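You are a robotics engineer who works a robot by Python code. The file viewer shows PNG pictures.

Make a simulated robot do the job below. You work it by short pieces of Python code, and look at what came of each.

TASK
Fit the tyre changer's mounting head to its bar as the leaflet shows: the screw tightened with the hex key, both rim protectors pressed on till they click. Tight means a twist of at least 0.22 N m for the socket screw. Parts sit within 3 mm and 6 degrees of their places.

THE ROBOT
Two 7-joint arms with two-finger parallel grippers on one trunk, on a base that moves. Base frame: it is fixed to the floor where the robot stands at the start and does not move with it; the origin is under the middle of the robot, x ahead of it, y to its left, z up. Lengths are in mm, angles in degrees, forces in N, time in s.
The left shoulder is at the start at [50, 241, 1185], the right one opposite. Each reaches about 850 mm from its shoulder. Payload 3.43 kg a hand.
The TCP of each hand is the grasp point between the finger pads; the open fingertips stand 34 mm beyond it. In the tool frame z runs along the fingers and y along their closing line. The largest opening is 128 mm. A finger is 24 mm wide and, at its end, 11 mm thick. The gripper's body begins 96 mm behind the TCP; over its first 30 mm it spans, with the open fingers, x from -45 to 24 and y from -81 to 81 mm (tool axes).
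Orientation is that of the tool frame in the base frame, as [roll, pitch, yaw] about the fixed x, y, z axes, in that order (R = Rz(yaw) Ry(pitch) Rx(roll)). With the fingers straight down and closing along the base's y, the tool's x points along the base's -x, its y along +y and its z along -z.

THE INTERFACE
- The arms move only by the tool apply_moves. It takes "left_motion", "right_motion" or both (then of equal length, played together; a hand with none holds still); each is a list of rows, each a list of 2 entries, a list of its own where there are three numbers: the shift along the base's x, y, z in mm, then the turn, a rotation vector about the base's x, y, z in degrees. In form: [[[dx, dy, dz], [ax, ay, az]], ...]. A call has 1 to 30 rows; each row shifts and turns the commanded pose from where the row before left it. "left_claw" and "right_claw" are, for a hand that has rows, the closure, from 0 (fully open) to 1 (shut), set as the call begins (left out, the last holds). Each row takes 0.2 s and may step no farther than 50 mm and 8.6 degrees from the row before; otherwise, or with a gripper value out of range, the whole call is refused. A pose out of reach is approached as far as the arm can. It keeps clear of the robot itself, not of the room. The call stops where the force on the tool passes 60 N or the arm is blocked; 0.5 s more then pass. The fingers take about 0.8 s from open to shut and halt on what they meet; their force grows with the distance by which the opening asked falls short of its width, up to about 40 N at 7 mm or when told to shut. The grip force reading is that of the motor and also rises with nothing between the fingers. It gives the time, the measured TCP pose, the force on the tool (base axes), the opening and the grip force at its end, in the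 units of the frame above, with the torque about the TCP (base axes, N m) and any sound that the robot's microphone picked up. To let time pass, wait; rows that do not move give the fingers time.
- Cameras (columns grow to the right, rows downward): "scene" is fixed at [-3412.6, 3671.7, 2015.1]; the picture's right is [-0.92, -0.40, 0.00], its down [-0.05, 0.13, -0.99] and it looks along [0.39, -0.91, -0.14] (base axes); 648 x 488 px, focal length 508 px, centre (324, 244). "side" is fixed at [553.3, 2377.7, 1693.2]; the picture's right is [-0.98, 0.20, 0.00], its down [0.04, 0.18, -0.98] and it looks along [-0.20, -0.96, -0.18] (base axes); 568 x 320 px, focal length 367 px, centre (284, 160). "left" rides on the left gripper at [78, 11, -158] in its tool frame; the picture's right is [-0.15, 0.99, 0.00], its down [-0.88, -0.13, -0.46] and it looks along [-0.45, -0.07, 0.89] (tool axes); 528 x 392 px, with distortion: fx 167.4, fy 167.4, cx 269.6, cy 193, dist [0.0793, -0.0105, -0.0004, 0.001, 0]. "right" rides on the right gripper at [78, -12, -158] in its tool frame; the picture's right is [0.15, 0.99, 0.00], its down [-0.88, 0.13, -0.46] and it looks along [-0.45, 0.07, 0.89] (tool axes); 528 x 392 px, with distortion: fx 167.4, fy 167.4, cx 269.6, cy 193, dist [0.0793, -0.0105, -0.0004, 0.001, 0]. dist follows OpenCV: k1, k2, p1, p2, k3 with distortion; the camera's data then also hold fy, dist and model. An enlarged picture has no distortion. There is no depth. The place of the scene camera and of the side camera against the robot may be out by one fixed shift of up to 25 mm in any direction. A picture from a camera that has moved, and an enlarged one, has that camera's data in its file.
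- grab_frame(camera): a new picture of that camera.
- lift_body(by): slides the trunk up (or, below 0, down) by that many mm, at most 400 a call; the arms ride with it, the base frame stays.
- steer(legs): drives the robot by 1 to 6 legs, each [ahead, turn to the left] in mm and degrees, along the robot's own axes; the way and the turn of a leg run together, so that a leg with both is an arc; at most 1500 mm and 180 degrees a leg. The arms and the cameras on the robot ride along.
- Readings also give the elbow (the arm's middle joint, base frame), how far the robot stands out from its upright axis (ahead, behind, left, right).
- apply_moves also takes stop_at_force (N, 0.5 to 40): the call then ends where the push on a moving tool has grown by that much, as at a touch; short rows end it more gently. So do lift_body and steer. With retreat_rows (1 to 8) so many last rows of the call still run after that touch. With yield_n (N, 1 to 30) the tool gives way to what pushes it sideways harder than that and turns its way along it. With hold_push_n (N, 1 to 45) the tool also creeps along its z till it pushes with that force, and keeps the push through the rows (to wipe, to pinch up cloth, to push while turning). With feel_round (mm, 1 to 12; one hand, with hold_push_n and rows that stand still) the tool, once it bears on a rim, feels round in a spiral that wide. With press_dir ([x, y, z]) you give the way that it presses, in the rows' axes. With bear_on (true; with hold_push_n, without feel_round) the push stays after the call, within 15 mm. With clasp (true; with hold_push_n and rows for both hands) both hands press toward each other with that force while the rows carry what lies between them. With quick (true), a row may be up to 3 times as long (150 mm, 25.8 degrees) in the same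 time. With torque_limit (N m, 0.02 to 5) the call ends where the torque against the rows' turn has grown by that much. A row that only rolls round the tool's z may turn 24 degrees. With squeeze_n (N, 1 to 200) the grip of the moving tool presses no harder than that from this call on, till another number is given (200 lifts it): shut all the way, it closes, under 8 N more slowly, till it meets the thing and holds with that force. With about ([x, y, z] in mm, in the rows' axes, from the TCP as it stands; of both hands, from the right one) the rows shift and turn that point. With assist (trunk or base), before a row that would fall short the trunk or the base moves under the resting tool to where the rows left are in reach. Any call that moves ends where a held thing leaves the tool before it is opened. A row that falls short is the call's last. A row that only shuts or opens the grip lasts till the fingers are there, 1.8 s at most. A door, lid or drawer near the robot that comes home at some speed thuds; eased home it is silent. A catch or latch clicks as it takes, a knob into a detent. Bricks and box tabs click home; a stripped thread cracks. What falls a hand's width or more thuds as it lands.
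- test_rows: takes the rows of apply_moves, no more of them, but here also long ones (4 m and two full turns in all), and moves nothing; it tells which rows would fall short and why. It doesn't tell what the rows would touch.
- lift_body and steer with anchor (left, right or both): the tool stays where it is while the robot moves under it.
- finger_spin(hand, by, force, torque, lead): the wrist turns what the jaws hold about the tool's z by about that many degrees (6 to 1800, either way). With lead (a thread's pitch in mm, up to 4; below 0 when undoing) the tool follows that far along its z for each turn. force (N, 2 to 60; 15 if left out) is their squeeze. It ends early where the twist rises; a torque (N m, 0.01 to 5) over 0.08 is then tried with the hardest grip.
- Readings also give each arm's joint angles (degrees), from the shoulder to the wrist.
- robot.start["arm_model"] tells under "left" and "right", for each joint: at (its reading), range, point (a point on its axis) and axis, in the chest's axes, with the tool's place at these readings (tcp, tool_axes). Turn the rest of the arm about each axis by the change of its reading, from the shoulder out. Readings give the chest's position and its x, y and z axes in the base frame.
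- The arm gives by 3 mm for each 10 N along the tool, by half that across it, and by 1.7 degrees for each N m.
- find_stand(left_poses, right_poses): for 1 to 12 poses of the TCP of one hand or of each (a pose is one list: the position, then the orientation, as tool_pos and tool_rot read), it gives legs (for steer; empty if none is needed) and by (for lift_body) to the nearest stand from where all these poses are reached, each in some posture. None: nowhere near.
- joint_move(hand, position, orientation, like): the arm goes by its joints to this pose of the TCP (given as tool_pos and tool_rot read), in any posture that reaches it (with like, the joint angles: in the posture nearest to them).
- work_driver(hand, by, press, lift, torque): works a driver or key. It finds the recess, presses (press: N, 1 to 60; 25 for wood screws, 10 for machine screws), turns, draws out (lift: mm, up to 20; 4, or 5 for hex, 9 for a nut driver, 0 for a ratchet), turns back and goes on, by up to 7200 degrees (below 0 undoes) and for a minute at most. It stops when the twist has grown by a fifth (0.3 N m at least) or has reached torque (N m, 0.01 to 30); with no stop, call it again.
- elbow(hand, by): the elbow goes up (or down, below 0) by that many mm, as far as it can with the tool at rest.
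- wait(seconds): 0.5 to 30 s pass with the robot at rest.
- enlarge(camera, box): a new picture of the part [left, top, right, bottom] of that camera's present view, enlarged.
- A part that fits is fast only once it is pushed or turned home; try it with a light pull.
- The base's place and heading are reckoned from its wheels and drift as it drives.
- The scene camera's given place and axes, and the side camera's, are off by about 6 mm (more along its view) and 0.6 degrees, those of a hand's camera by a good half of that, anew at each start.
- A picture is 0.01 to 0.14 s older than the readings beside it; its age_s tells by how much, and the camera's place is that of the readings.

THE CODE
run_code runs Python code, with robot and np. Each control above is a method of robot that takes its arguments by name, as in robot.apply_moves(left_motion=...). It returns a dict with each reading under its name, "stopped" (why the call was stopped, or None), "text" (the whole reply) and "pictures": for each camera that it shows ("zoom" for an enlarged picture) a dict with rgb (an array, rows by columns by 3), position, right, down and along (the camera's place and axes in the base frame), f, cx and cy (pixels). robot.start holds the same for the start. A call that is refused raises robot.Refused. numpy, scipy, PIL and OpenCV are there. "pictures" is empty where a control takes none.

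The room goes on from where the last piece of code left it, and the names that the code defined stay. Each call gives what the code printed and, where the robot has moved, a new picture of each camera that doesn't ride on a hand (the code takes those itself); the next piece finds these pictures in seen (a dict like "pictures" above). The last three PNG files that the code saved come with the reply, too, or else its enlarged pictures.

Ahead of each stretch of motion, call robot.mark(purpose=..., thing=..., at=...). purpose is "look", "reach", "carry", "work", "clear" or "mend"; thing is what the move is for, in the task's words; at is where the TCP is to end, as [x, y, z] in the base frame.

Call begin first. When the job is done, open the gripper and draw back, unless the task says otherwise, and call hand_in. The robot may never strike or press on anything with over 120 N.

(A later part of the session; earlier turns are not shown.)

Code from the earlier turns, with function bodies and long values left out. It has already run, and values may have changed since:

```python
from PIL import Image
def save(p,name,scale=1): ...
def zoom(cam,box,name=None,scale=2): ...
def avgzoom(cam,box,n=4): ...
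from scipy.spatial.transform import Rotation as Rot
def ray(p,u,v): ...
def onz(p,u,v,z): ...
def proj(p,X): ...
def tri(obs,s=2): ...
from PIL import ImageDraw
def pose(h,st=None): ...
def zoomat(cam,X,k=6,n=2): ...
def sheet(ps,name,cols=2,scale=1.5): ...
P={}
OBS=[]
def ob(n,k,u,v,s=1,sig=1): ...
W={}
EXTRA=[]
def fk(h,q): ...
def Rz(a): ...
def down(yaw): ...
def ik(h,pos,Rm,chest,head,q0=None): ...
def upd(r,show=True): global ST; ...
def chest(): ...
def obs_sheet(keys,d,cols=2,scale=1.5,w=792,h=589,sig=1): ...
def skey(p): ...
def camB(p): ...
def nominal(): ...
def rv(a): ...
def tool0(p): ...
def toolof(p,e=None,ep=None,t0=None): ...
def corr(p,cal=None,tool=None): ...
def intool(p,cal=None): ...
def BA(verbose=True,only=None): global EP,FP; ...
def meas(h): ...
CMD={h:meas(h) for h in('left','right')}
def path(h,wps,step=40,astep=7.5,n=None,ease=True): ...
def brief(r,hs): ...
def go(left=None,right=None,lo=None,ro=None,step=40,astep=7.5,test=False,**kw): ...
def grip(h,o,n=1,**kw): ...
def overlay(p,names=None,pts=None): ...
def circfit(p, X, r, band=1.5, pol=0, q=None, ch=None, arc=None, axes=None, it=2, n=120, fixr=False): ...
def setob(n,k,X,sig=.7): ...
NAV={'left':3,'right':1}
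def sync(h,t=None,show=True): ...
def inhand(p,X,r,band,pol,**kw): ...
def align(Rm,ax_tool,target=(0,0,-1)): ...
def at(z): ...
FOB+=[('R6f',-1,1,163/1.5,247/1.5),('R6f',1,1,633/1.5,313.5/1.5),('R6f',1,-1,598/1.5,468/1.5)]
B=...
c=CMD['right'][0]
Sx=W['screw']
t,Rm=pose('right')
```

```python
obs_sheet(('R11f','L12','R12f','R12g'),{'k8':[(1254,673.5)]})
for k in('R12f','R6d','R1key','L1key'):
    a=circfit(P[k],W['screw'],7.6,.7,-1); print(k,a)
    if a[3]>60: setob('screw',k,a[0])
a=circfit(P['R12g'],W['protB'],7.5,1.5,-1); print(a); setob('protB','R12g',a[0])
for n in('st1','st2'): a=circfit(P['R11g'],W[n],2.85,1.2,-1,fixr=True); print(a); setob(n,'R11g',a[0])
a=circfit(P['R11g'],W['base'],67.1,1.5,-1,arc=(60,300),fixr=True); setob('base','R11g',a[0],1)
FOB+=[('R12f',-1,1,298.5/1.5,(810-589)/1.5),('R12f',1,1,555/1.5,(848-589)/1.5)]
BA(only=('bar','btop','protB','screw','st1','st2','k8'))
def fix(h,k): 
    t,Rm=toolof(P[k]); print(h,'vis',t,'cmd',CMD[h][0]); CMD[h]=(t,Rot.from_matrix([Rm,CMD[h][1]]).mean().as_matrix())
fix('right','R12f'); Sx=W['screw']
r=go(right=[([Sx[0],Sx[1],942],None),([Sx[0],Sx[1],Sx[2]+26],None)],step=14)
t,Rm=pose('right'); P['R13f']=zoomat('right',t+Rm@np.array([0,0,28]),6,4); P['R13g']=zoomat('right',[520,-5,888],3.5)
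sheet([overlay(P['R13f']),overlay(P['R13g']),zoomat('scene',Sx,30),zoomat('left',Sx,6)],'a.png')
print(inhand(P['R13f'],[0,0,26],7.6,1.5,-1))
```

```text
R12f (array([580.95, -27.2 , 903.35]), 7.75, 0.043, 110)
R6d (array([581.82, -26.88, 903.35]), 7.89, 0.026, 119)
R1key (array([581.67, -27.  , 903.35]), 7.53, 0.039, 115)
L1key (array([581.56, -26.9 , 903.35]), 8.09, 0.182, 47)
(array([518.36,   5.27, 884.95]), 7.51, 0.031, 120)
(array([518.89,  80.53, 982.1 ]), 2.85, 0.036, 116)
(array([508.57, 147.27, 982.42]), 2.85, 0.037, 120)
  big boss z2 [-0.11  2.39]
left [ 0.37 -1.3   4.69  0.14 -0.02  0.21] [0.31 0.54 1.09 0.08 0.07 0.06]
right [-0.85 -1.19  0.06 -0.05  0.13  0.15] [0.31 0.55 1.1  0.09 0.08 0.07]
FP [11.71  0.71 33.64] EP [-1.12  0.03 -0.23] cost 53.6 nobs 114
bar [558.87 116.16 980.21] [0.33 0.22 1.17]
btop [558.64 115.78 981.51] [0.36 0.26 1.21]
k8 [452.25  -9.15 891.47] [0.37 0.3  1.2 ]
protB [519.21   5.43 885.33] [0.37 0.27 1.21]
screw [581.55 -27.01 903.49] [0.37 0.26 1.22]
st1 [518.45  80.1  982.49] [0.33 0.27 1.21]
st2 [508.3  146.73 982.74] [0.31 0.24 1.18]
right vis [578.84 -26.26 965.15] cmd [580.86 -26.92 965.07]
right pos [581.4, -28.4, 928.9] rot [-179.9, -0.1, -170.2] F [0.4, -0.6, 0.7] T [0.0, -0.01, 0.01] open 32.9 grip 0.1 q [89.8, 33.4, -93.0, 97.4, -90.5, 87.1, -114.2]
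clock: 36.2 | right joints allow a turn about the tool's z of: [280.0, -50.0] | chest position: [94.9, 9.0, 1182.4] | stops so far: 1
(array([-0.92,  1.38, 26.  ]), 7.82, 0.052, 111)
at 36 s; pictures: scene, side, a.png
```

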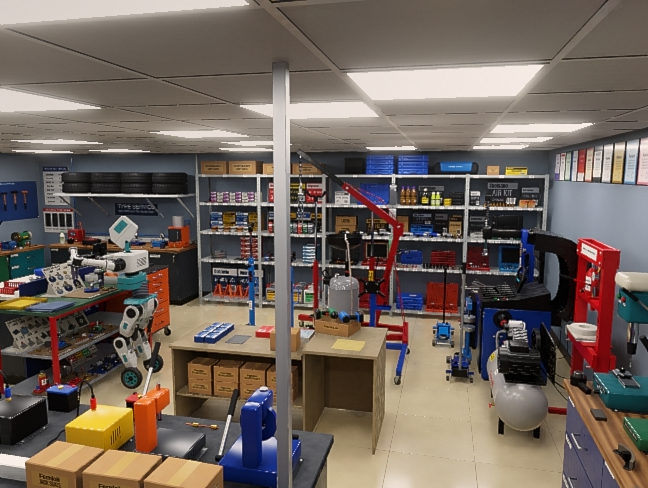

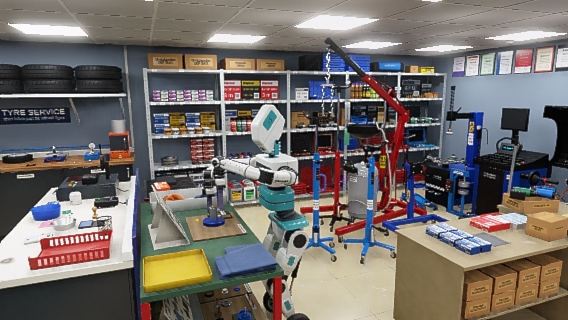

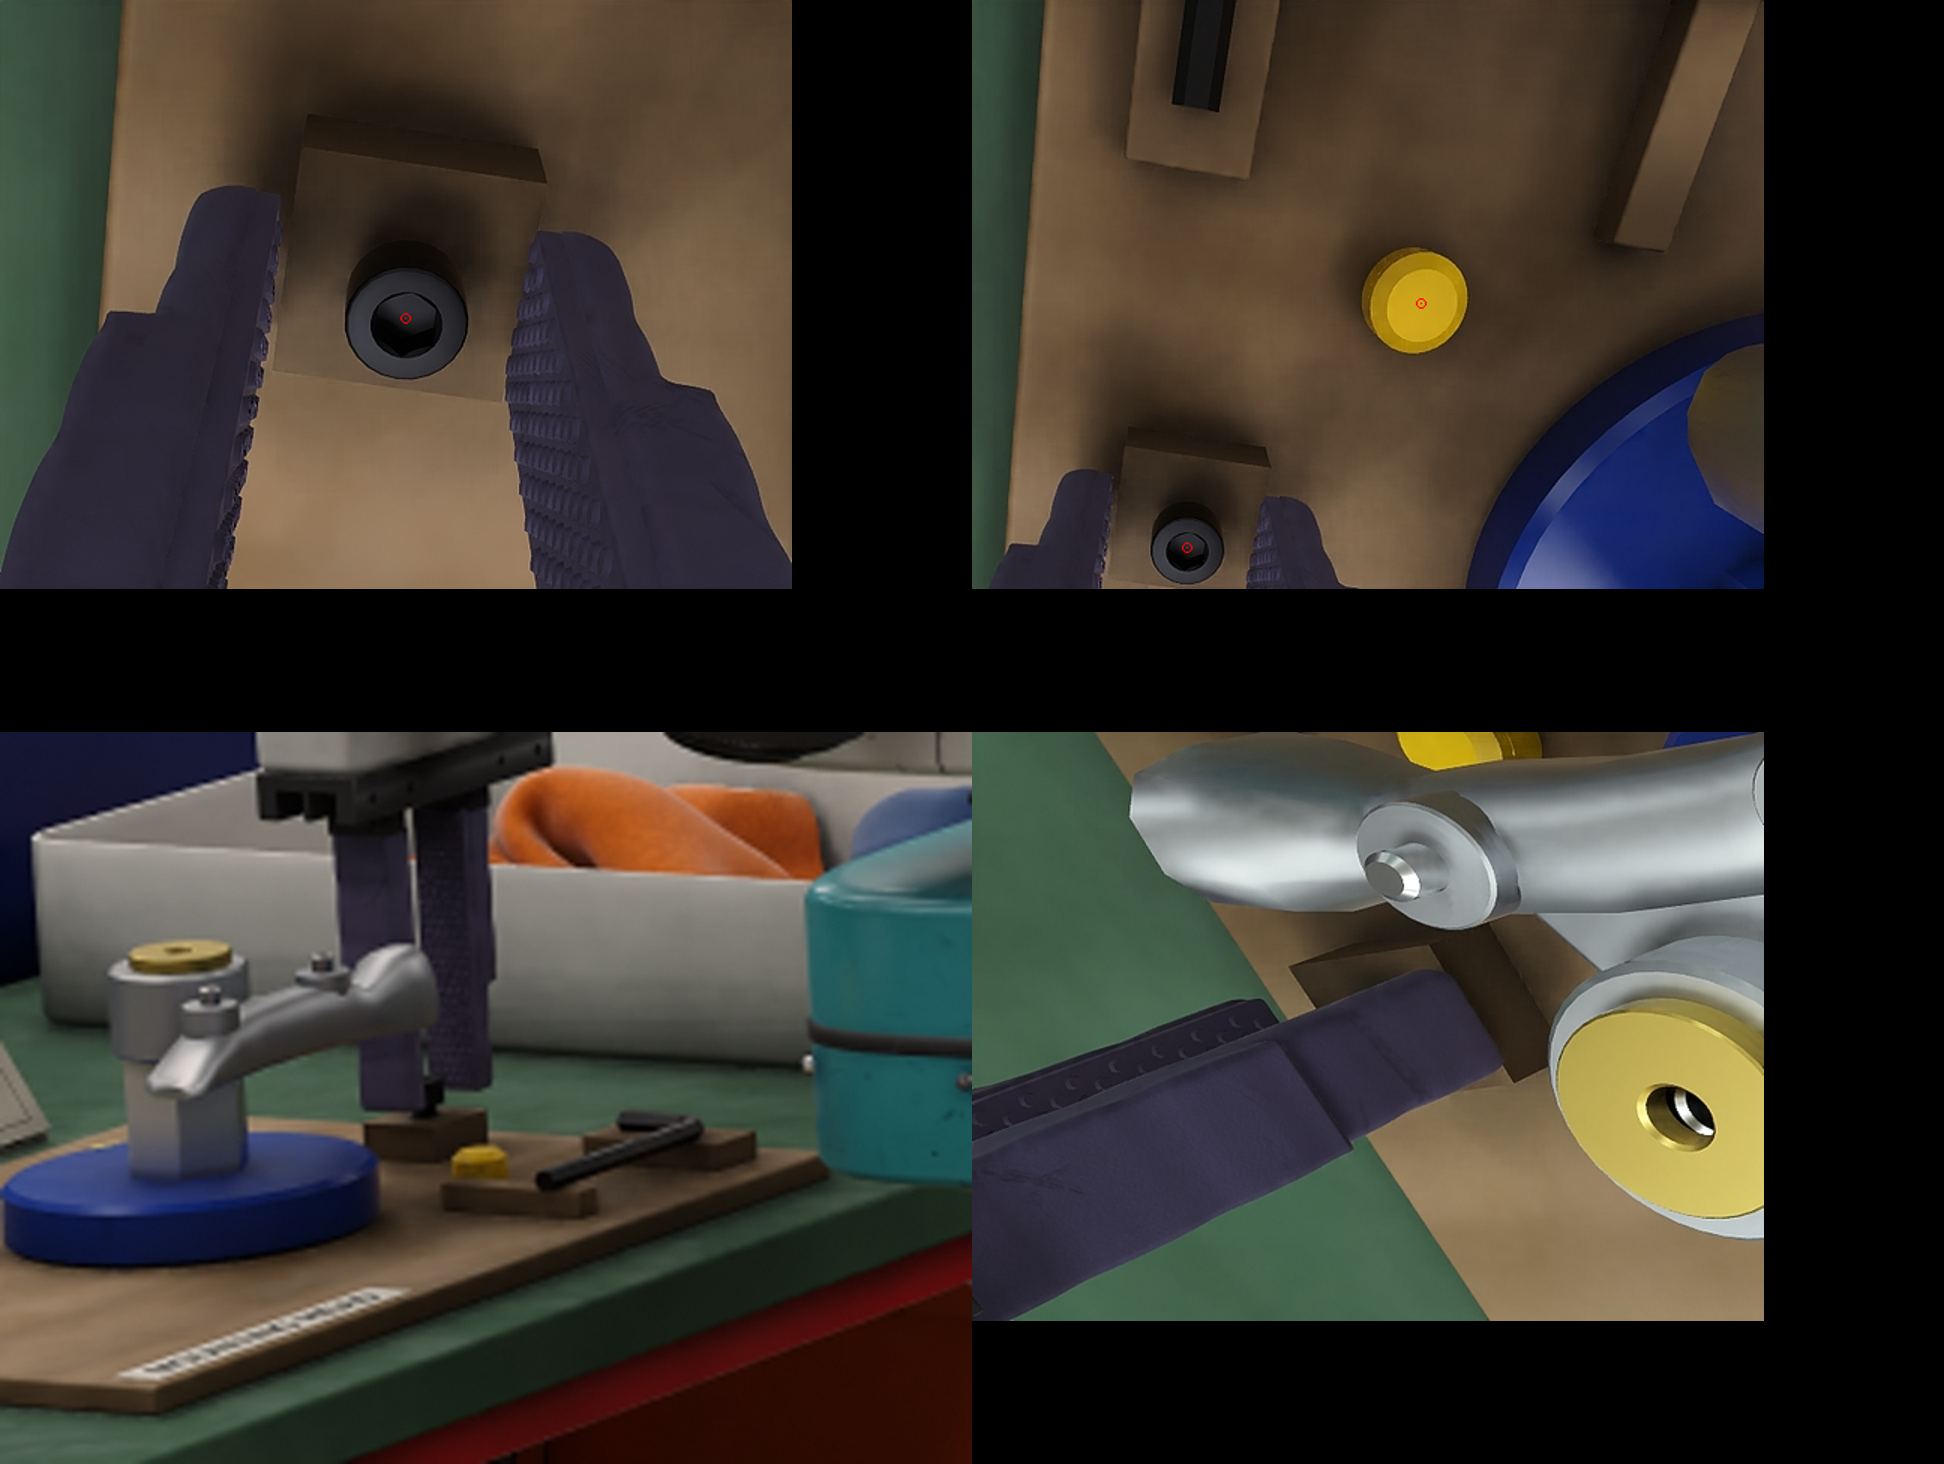

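```python
r=go(right=[(CMD['right'][0]+[0.5,1.5,0.2],None)],ro=0,squeeze_n=200)
if r['right_gripper_force']<20: r=grip('right',0)
t,Rm=pose('right'); P['R14f']=zoomat('right',t+Rm@np.array([0,0,28]),6,4); print(inhand(P['R14f'],[0,0,26],7.7,1.2,-1))
CMD['right']=(np.array([Sx[0],Sx[1],Sx[2]+25.8]),CMD['right'][1])
if 13<r['right_opening']<17.5:
    B=W['bar']
    robot.mark(purpose='carry',thing='socket screw',at=[B[0],B[1],1036])
    r=go(right=[([Sx[0],Sx[1],958],None)],step=12)
    r=go(right=[([580,-15,1025],None),([570,60,1062],None),([B[0]-.6,B[1],1054],None)])
    t,Rm=pose('right'); P['R15f']=zoomat('right',t+Rm@np.array([0,0,40]),6,4); P['R15g']=zoomat('right',W['bar']+[-25,0,0],4.5); P['L15']=zoomat('left',[550,116,995],6,4)
    P['S15']=zoomat('side',B+[0,0,20],14,4); P['C15']=zoomat('scene',B+[0,0,20],30,4)
    sheet([overlay(P[k]) for k in('R15f','L15')]+[P['S15'],P['C15']],'a.png')
    print(inhand(P['R15f'],[0,0,26],7.7,1.2,-1))
```

```text
right pos [582.9, -27.2, 929.7] rot [-179.9, -0.1, -170.2] F [-1.1, -0.2, -0.5] T [0.01, 0.0, 0.02] open 14.3 grip 39.6 q [89.9, 33.0, -92.9, 96.8, -90.4, 87.2, -114.4]
clock: 36.8 | right joints allow a turn about the tool's z of: [280.0, -50.0] | chest position: [94.9, 8.9, 1182.4] | stops so far: 1
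(array([ 1.12, -0.05, 26.  ]), 7.82, 0.058, 76)
right pos [582.7, -27.2, 958.5] rot [-179.9, -0.1, -170.2] F [0.7, -0.2, -0.7] T [-0.01, -0.01, -0.04] open 14.4 grip 39.7 q [92.4, 33.1, -91.1, 97.1, -87.9, 90.2, -114.3]
clock: 38.1 | right joints allow a turn about the tool's z of: [290.0, -50.0] | chest position: [94.9, 9.0, 1182.4] | stops so far: 1
right pos [559.3, 115.9, 1054.2] rot [-179.8, -0.1, -170.2] F [0.4, 0.1, 0.1] T [-0.04, 0.05, 0.0] open 14.4 grip 40.2 q [100.9, 7.0, -85.5, 75.6, -80.8, 98.5, -108.6]
clock: 40.0 | right joints allow a turn about the tool's z of: [310.0, -60.0] | chest position: [94.9, 8.9, 1182.4] | stops so far: 1
(array([ 1.11,  0.04, 26.  ]), 7.82, 0.057, 82)
at 40 s; pictures: scene, side, a.png
```

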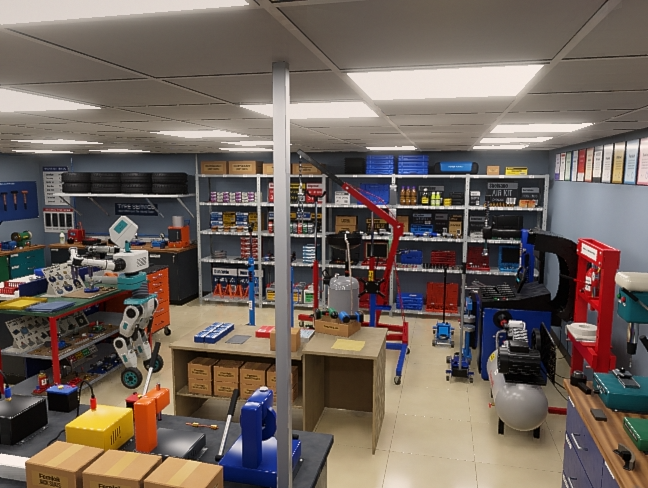

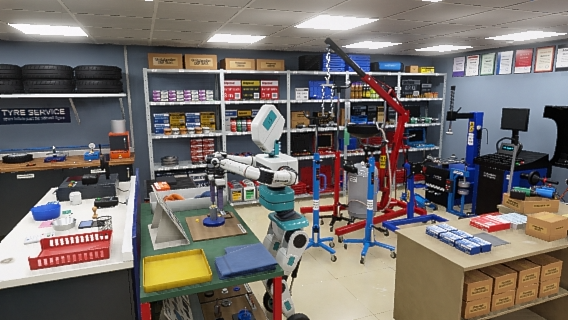

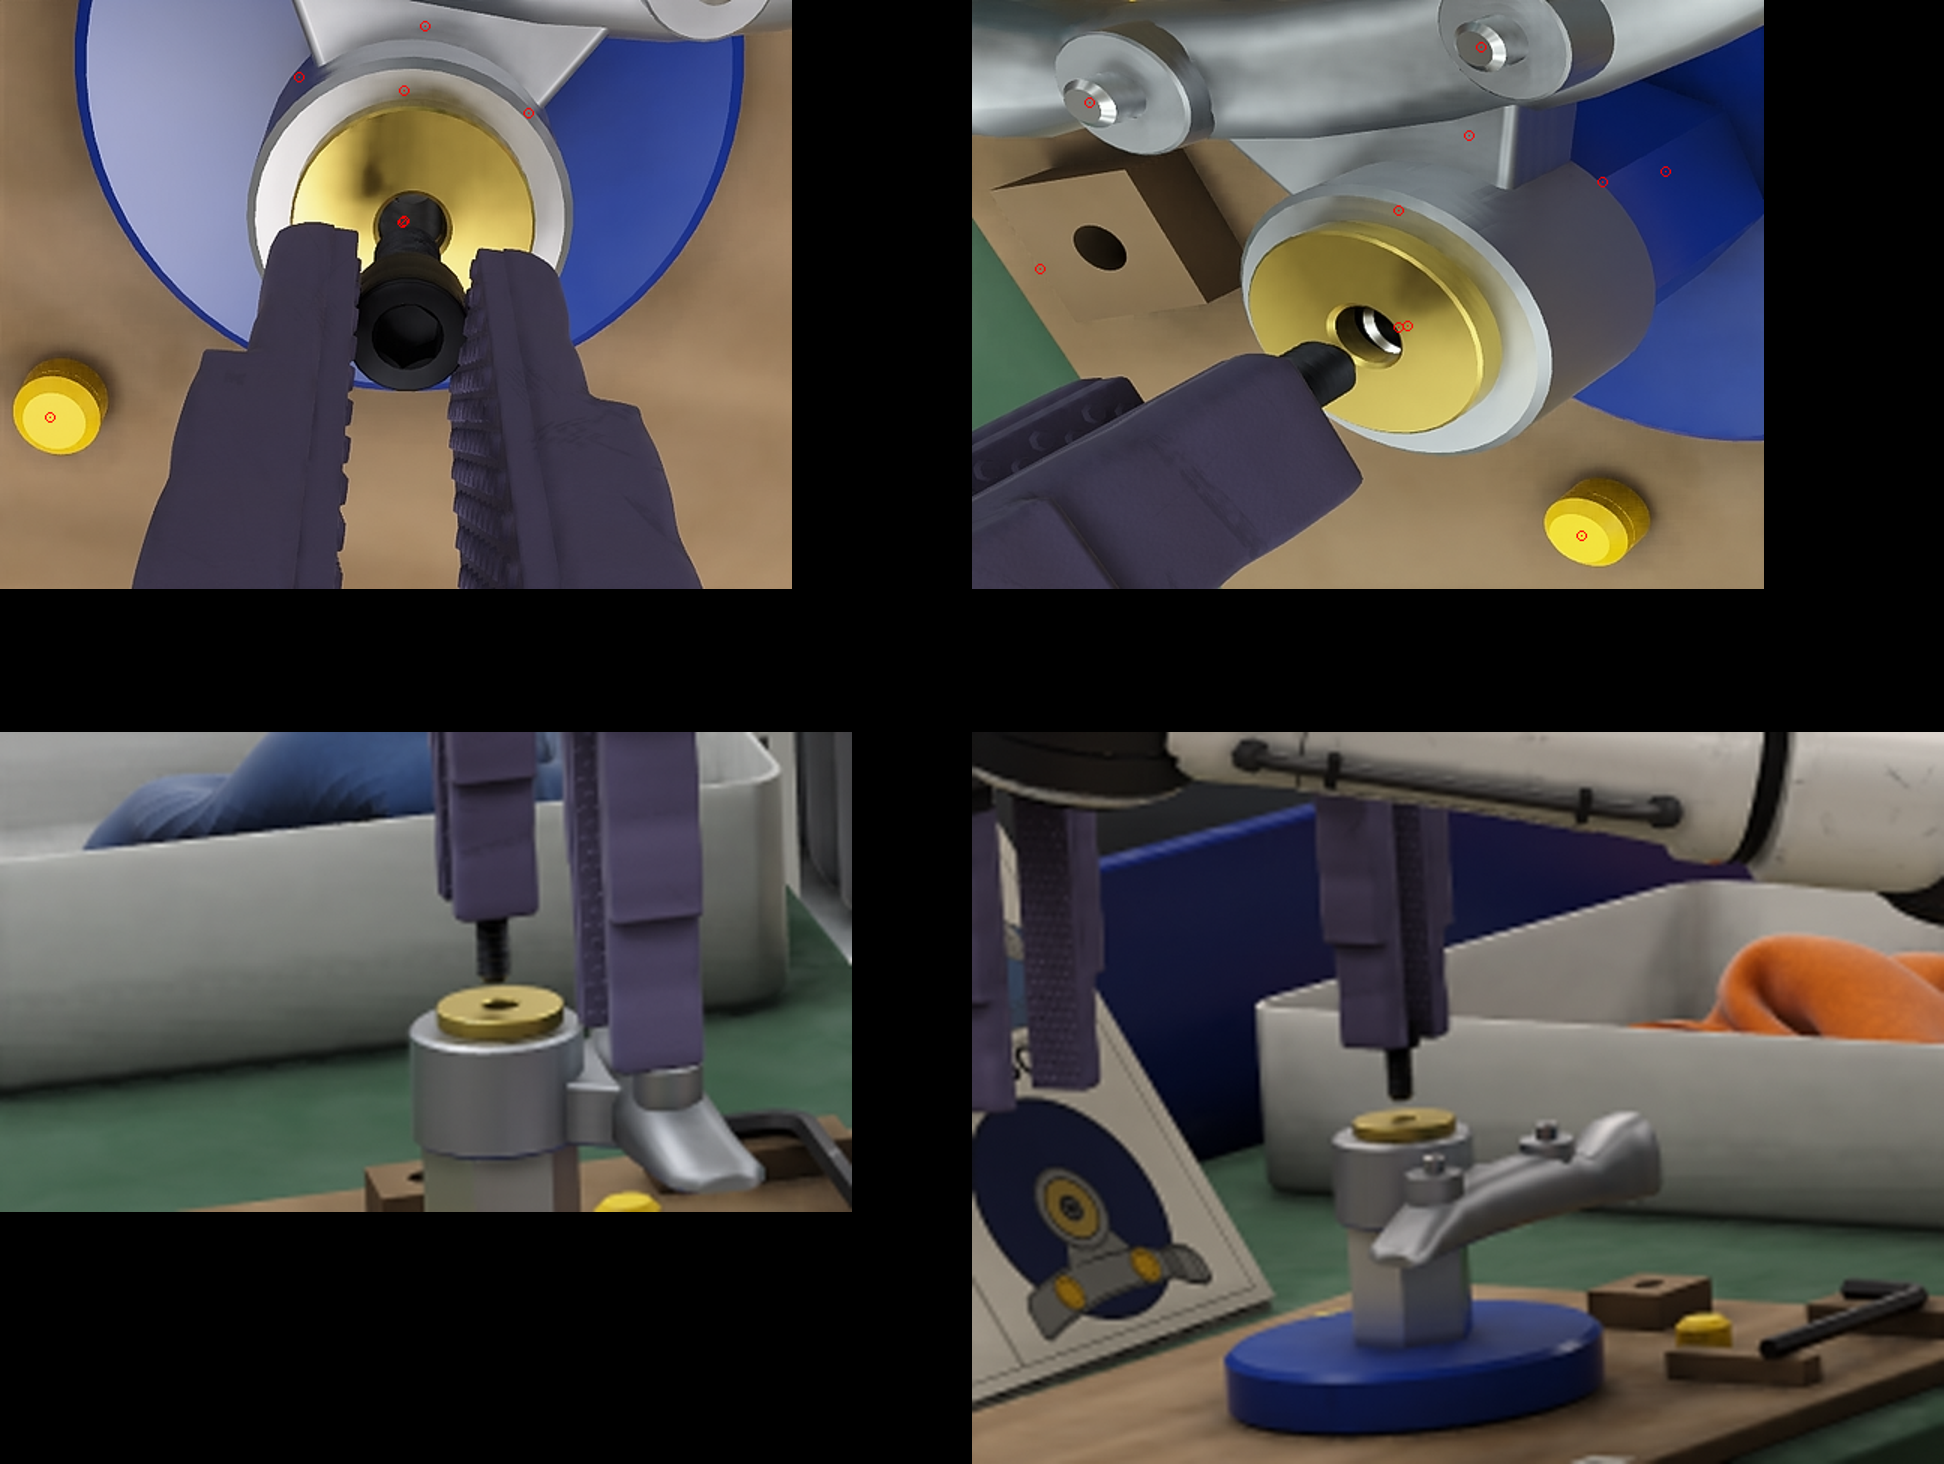

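```python
def loc_head(k,base=True,arc=(60,300),names=('st1','st2')):
    for n in names:
        a=circfit(P[k],W[n]-[0,0,7],10.05,1.6,-1,fixr=True); X=a[0]+[0,0,7]
        b=circfit(P[k],X,2.85,.6,-1,fixr=True); print(n,a,b); setob(n,k,b[0] if b[3]>80 else X)
    if base: a=circfit(P[k],W['base'],67.1,1.5,-1,arc=arc,fixr=True); print('base',a); setob('base',k,a[0],1)
loc_head('R15g'); a=circfit(P['R15f'],W['protA'],7.5,1.8,-1); print(a); setob('protA','R15f',a[0])
loc_head('L15',False); a=circfit(P['L15'],W['protA'],7.5,1.2,-1); print(a); setob('protA','L15',a[0])
W['wtop']=W['btop']+[-1,0,5]
for k in('R11f','R15f','L15'): a=circfit(P[k],W['wtop'],18.5,.8,0,fixr=True,arc=(100,280) if k=='R15f' else None); print(k,a); setob('wtop',k,a[0],1.2)
BA(only=('bar','btop','wtop','st1','st2'))
t,Rm=toolof(P['R15f']); print(t)
def crop(p,X,half,sc,gam=1,lines=(),q=None):
    q=q or corr(p); u,v=proj(q,X); u0,v0=int(u-half),int(v-half)
    im=Image.fromarray((255*(p['rgb']/255.)**gam).astype(np.uint8)).crop((u0,v0,u0+2*half,v0+2*half)).resize((2*half*sc,2*half*sc),Image.BICUBIC); d=ImageDraw.Draw(im)
    for L in lines: d.line([tuple((a-[u0,v0])*sc) for a in proj(q,L)],fill='red')
    return im
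def circ(c,r,e1=(1,0,0),e2=(0,1,0)):
    a=np.linspace(0,2*np.pi,49); return np.array(c)+r*(np.cos(a)[:,None]*np.array(e1)+np.sin(a)[:,None]*np.array(e2))
top=t+Rm@np.array([1.11,0.04,26]); print('top',top)
LN=[circ(top,8),circ(top-[0,0,10],8),circ(top-[0,0,20],5),circ(top-[0,0,31],5),circ(W['wtop'],6.15),circ(W['wtop'],18.5)]
sheet([crop(P[k],top-[0,0,25],100,4,.55,LN) for k in('R15f','L15','S15','C15')],'a.png',2,1)
```

```text
st1 (array([518.65,  80.98, 975.49]), 10.05, 0.04, 120) (array([518.48,  80.91, 982.49]), 2.85, 0.029, 120)
st2 (array([508.26, 148.04, 975.74]), 10.05, 0.036, 115) (array([508.09, 147.98, 982.74]), 2.85, 0.028, 120)
base (array([558.61, 117.29, 896.84]), 67.1, 0.168, 61)
(array([663.39,  61.94, 885.52]), 7.52, 0.027, 120)
st1 (array([518.65,  79.68, 975.49]), 10.05, 0.175, 56) (array([518.84,  78.96, 982.49]), 2.85, 0.127, 55)
st2 (array([508.85, 146.26, 975.74]), 10.05, 0.153, 46) (array([508.53, 145.86, 982.74]), 2.85, 0.121, 73)
(array([663.69,  59.82, 885.52]), 7.53, 0.035, 106)
R11f (array([557.29, 115.83, 986.51]), 18.5, 0.081, 66)
R15f (array([557.26, 116.82, 986.51]), 18.5, 0.04, 78)
L15 (array([558.1 , 114.83, 986.51]), 18.5, 0.208, 31)
  big boss z2 [-0.09  2.38]
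  big c_nr zc [0.55 2.01]
left [ 0.39 -1.36  4.65  0.14  0.01  0.23] [0.3  0.53 1.08 0.08 0.07 0.06]
right [-0.99 -1.28  0.14 -0.04  0.14  0.19] [0.31 0.54 1.1  0.08 0.07 0.06]
FP [11.71  0.72 33.65] EP [-1.18  0.14 -0.24] cost 60.6 nobs 124
bar [558.88 116.26 980.2 ] [0.31 0.21 1.16]
btop [558.65 115.87 981.46] [0.34 0.25 1.2 ]
st1 [518.43  80.13 982.27] [0.31 0.24 1.18]
st2 [508.3  146.89 982.83] [0.3  0.22 1.16]
wtop [557.23 115.86 986.84] [0.34 0.25 1.19]
[ 559.16  115.48 1053.97]
top [ 558.05  115.24 1027.97]
at 40 s; pictures: a.png
```

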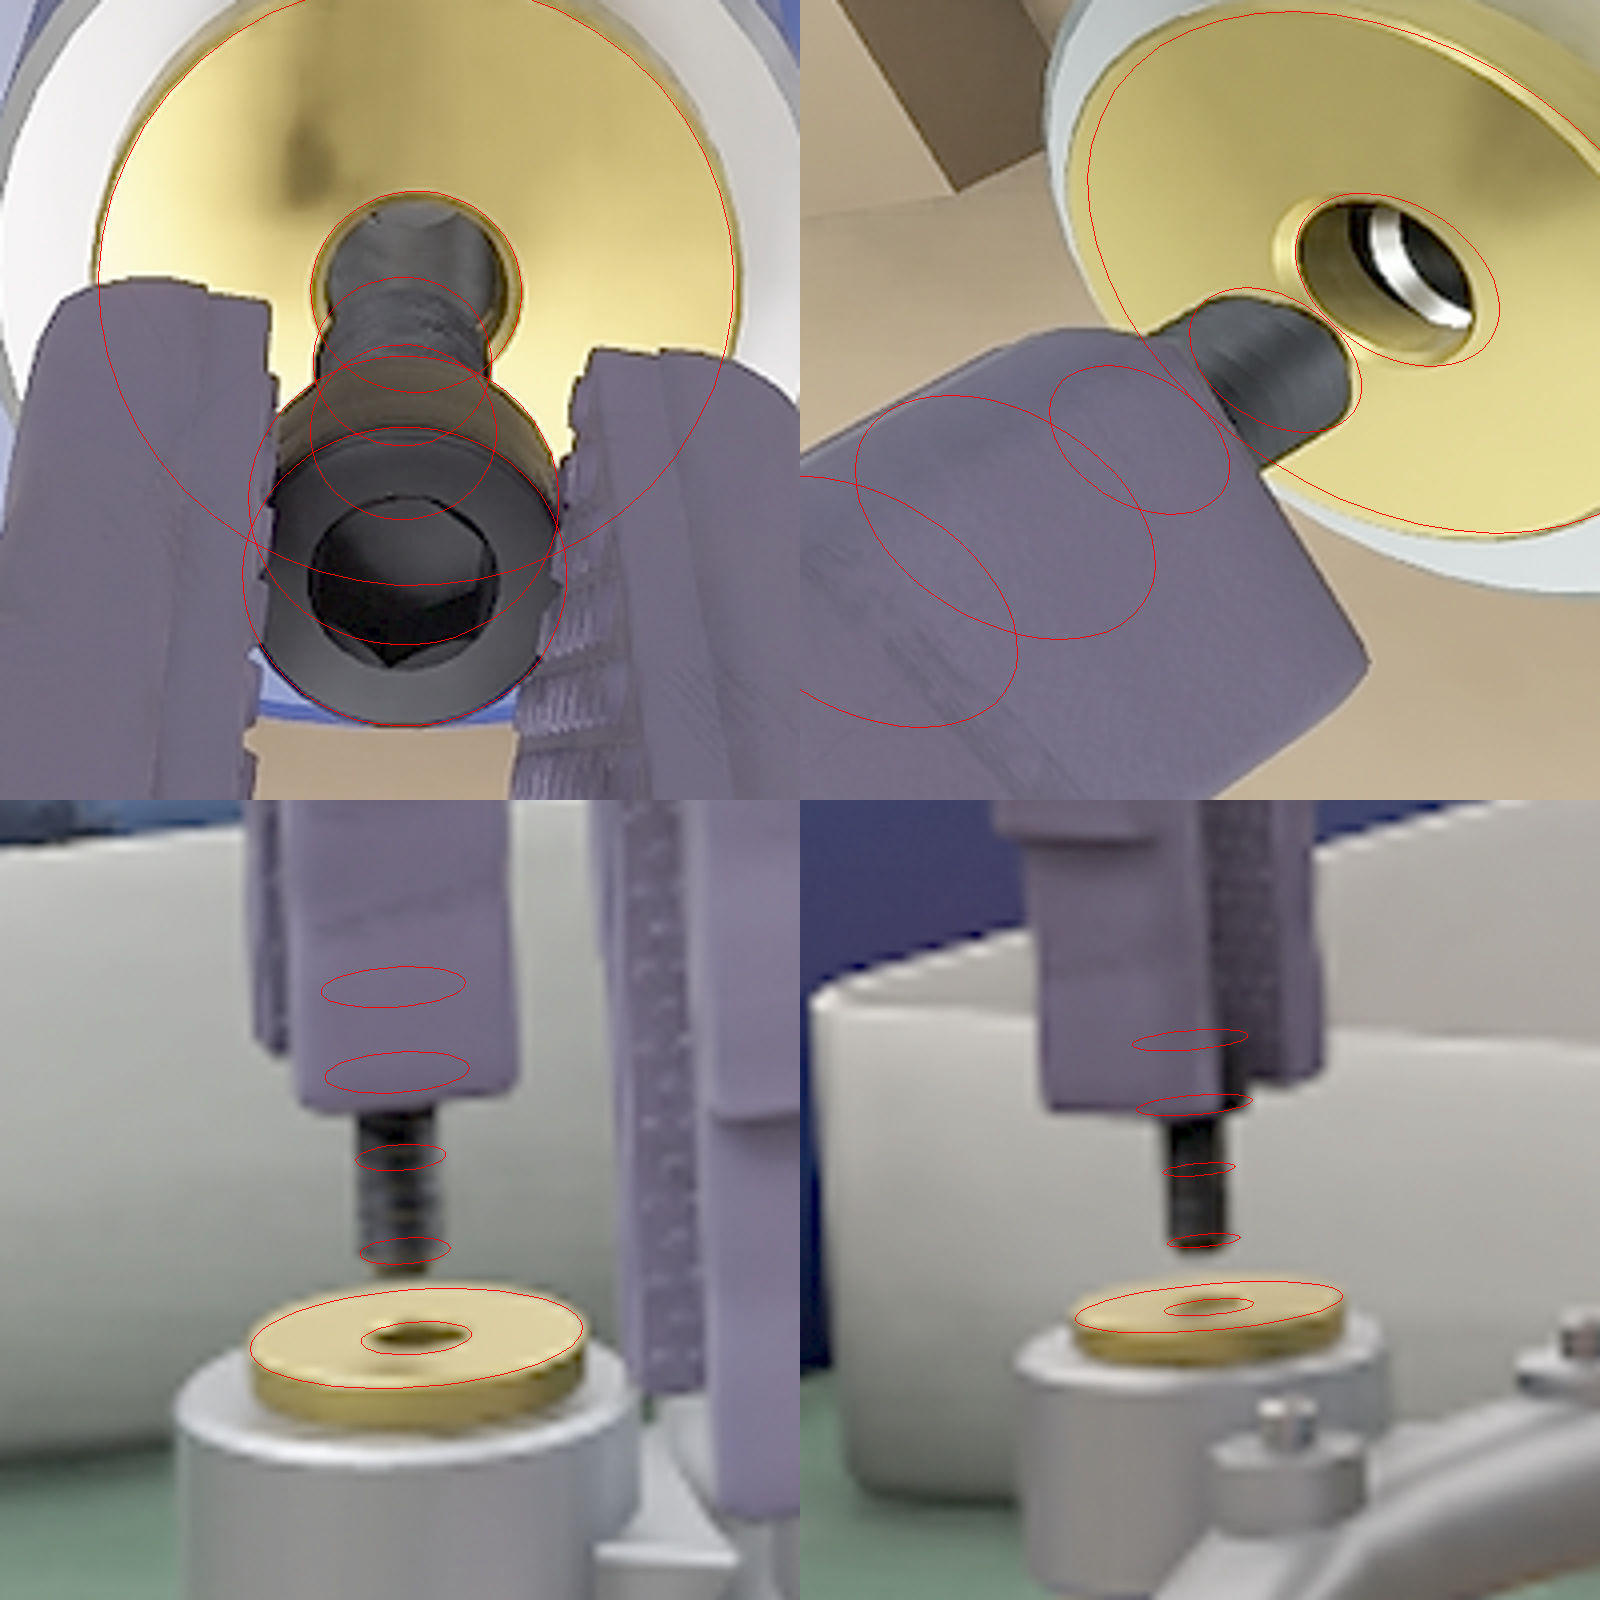

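```python
OBS[:]=[o for o in OBS if o[1]!='L15']; BA(False)
fix('right','R15f'); c=CMD['right'][0]
r=go(right=[(c+[0,0.8,-8],None),(c+[0.3,0.9,-15],None),(c+[0.3,0.9,-30],None)],step=2.5,stop_at_force=4)
t,Rm=pose('right'); P['R16f']=zoomat('right',t+Rm@np.array([0,0,35]),6,4); P['R16g']=zoomat('right',W['bar']+[-25,0,0],4.5)
P['S16']=zoomat('side',B+[0,0,20],14,4); P['C16']=zoomat('scene',B+[0,0,20],30,4); P['L16']=zoomat('left',[550,116,995],6,4)
loc_head('R16g'); BA(False); t,Rm=toolof(P['R16f']); a=inhand(P['R16f'],[1,0,26],7.7,1.2,-1); top=t+Rm@a[0]; print(t,a,'top',top)
LN=[circ(top,8),circ(top-[0,0,10],8),circ(top-[0,0,20],5),circ(W['bar']+[0,0,6.3],18.5)]
sheet([crop(P[k],top-[0,0,15],130,3,.55,LN) for k in('R16f','L16','S16','C16')],'a.png',2,1)
```

```text
right vis [ 559.1   115.51 1053.83] cmd [ 558.27  116.16 1054.  ]
right pos [560.3, 115.2, 1028.8] rot [-179.8, -0.1, -170.2] F [0.4, 0.0, 0.3] T [0.0, 0.02, 0.05] open 14.4 grip 40.0 q [98.7, 7.4, -86.8, 76.8, -82.4, 96.3, -108.2]
clock: 43.2 | right joints allow a turn about the tool's z of: [310.0, -60.0] | chest position: [94.8, 9.0, 1182.4] | stops so far: 1 | stopped in row 14 (right hand): the force on the tool changed by as much as was asked; the commanded pose now lies on the row's line, as far along as the tool got
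st1 (array([519.06,  79.91, 975.44]), 10.05, 0.041, 120) (array([518.9 ,  79.86, 982.44]), 2.85, 0.033, 115)
st2 (array([508.74, 146.53, 975.79]), 10.05, 0.047, 115) (array([508.57, 146.48, 982.79]), 2.85, 0.028, 120)
base (array([559.08, 115.81, 896.82]), 67.1, 0.116, 59)
[ 559.64  116.2  1029.23] (array([ 1.18,  0.09, 26.  ]), 7.78, 0.068, 68) top [ 558.41  115.99 1003.24]
at 43 s; pictures: scene, side, a.png
```

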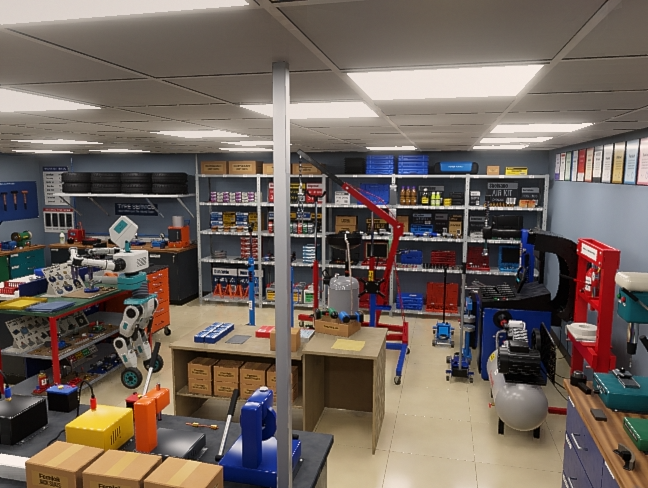

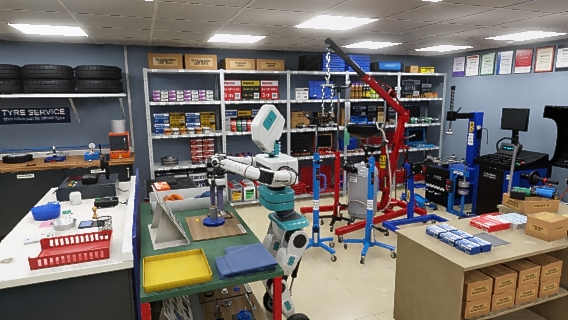

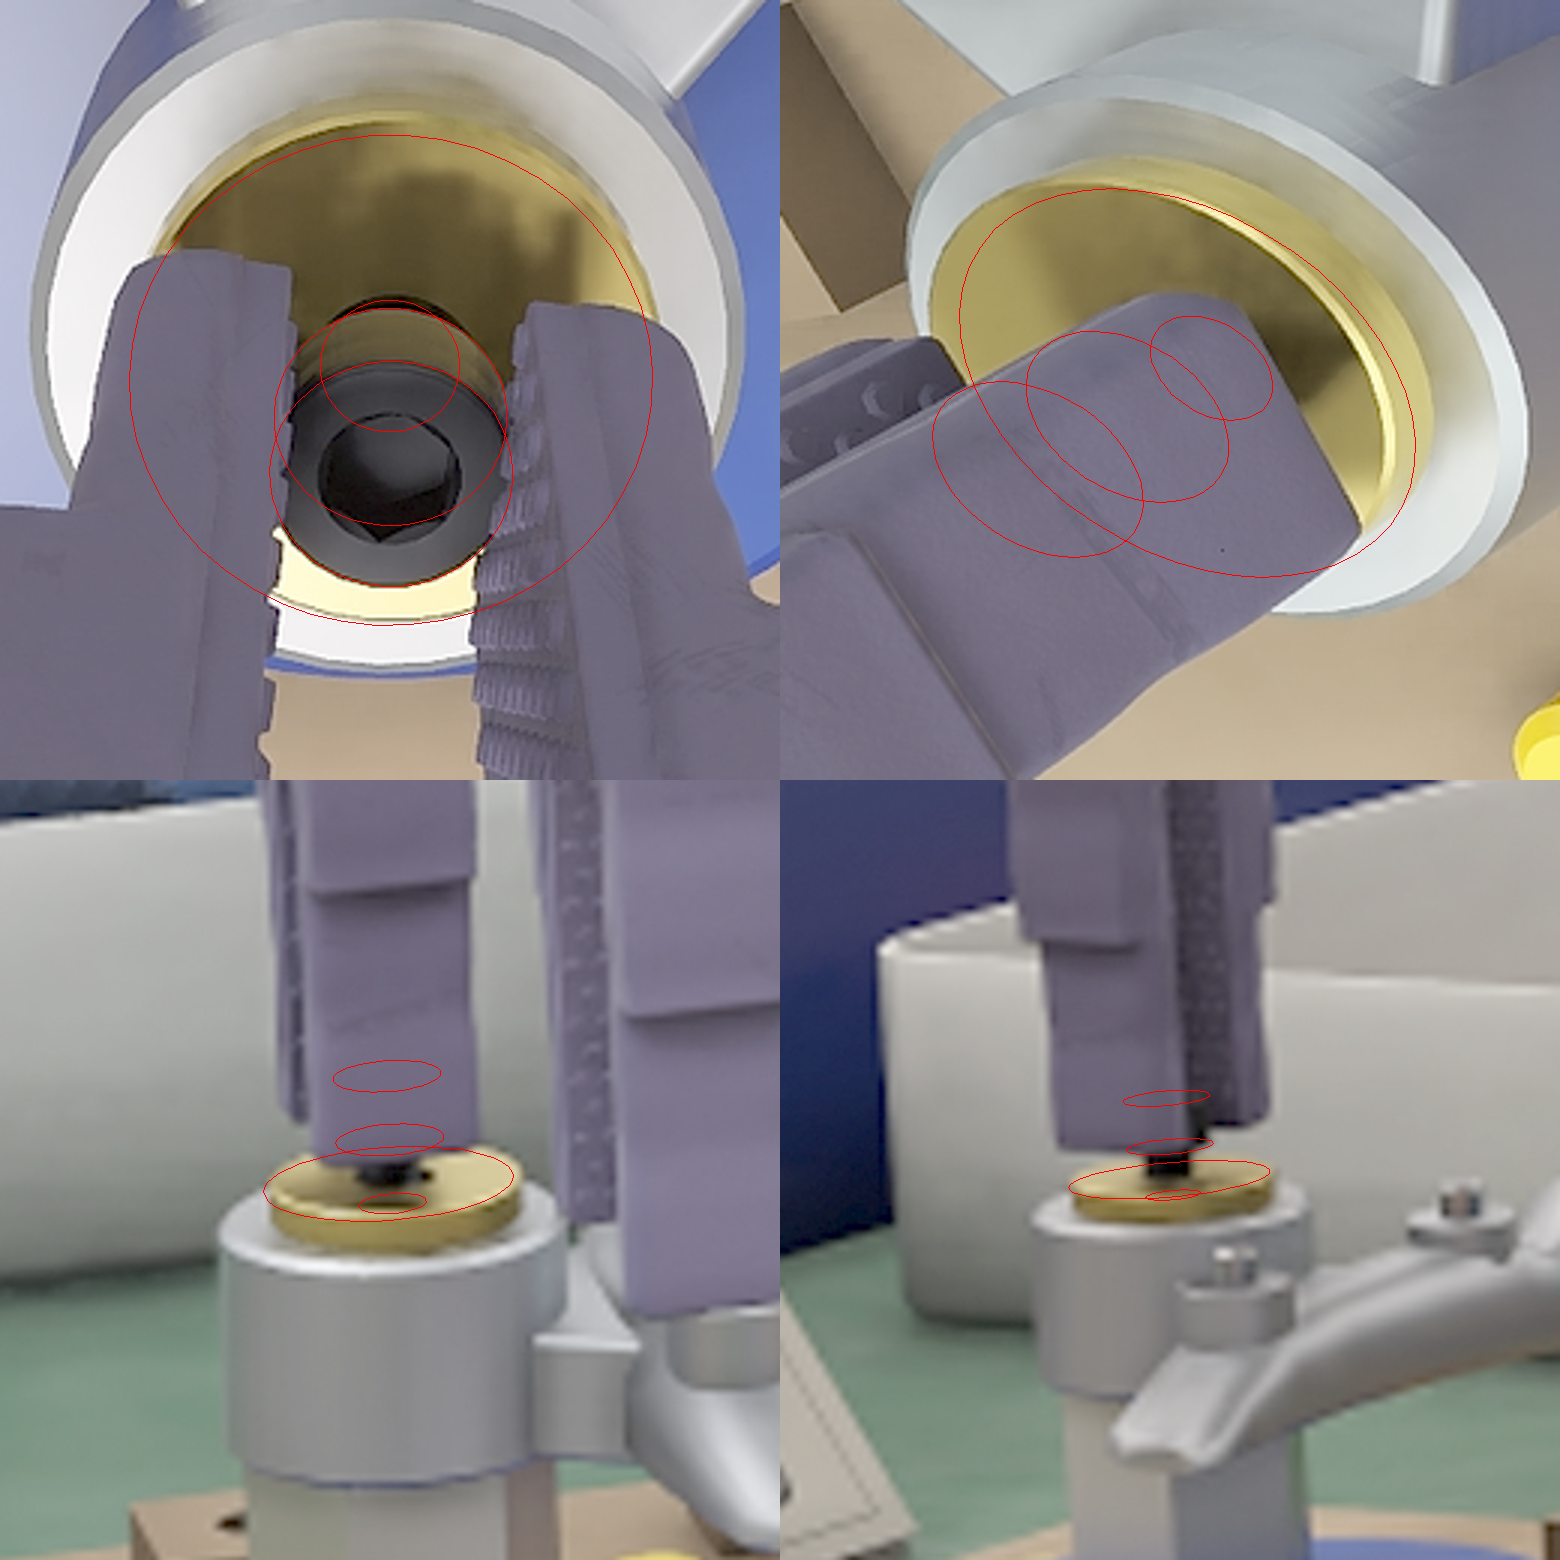

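```python
robot.mark(purpose='work',thing='socket screw',at=[559,116,1024])
r=upd(robot.finger_spin(hand='right',by=720,force=15,torque=0.07,lead=1.5),False); brief(r,['right'])
def screwshots(n):
    t,Rm=pose('right'); P['R%df'%n]=zoomat('right',t+Rm@np.array([0,0,35]),6,4)
    P['S%d'%n]=zoomat('side',B+[0,0,20],14,4); P['C%d'%n]=zoomat('scene',B+[0,0,20],30,4); P['L%d'%n]=zoomat('left',[550,116,995],6,4)
screwshots(17)
top=W['bar']+[0,0,20]
LN=[circ(top,8),circ(top-[0,0,10],8),circ(W['bar']+[0,0,6.3],18.5)]
sheet([crop(P[k],top-[0,0,10],130,3,.55,LN) for k in('R17f','L17','S17','C17')],'a.png',2,1)
```

```text
right pos [558.0, 115.8, 1026.1] rot [179.9, 0.4, 9.8] F [0.2, -0.4, 0.0] T [-0.01, 0.02, 0.0] open 25.1 grip 0.0 q [107.6, 6.9, -99.9, 77.0, -70.9, 87.0, 69.8]
clock: 71.3 | chest position: [95.5, 11.7, 1181.3] | stops so far: 1 | fingers rolled: 720.0 | strokes: 5
at 71 s; pictures: scene, side, a.png
```

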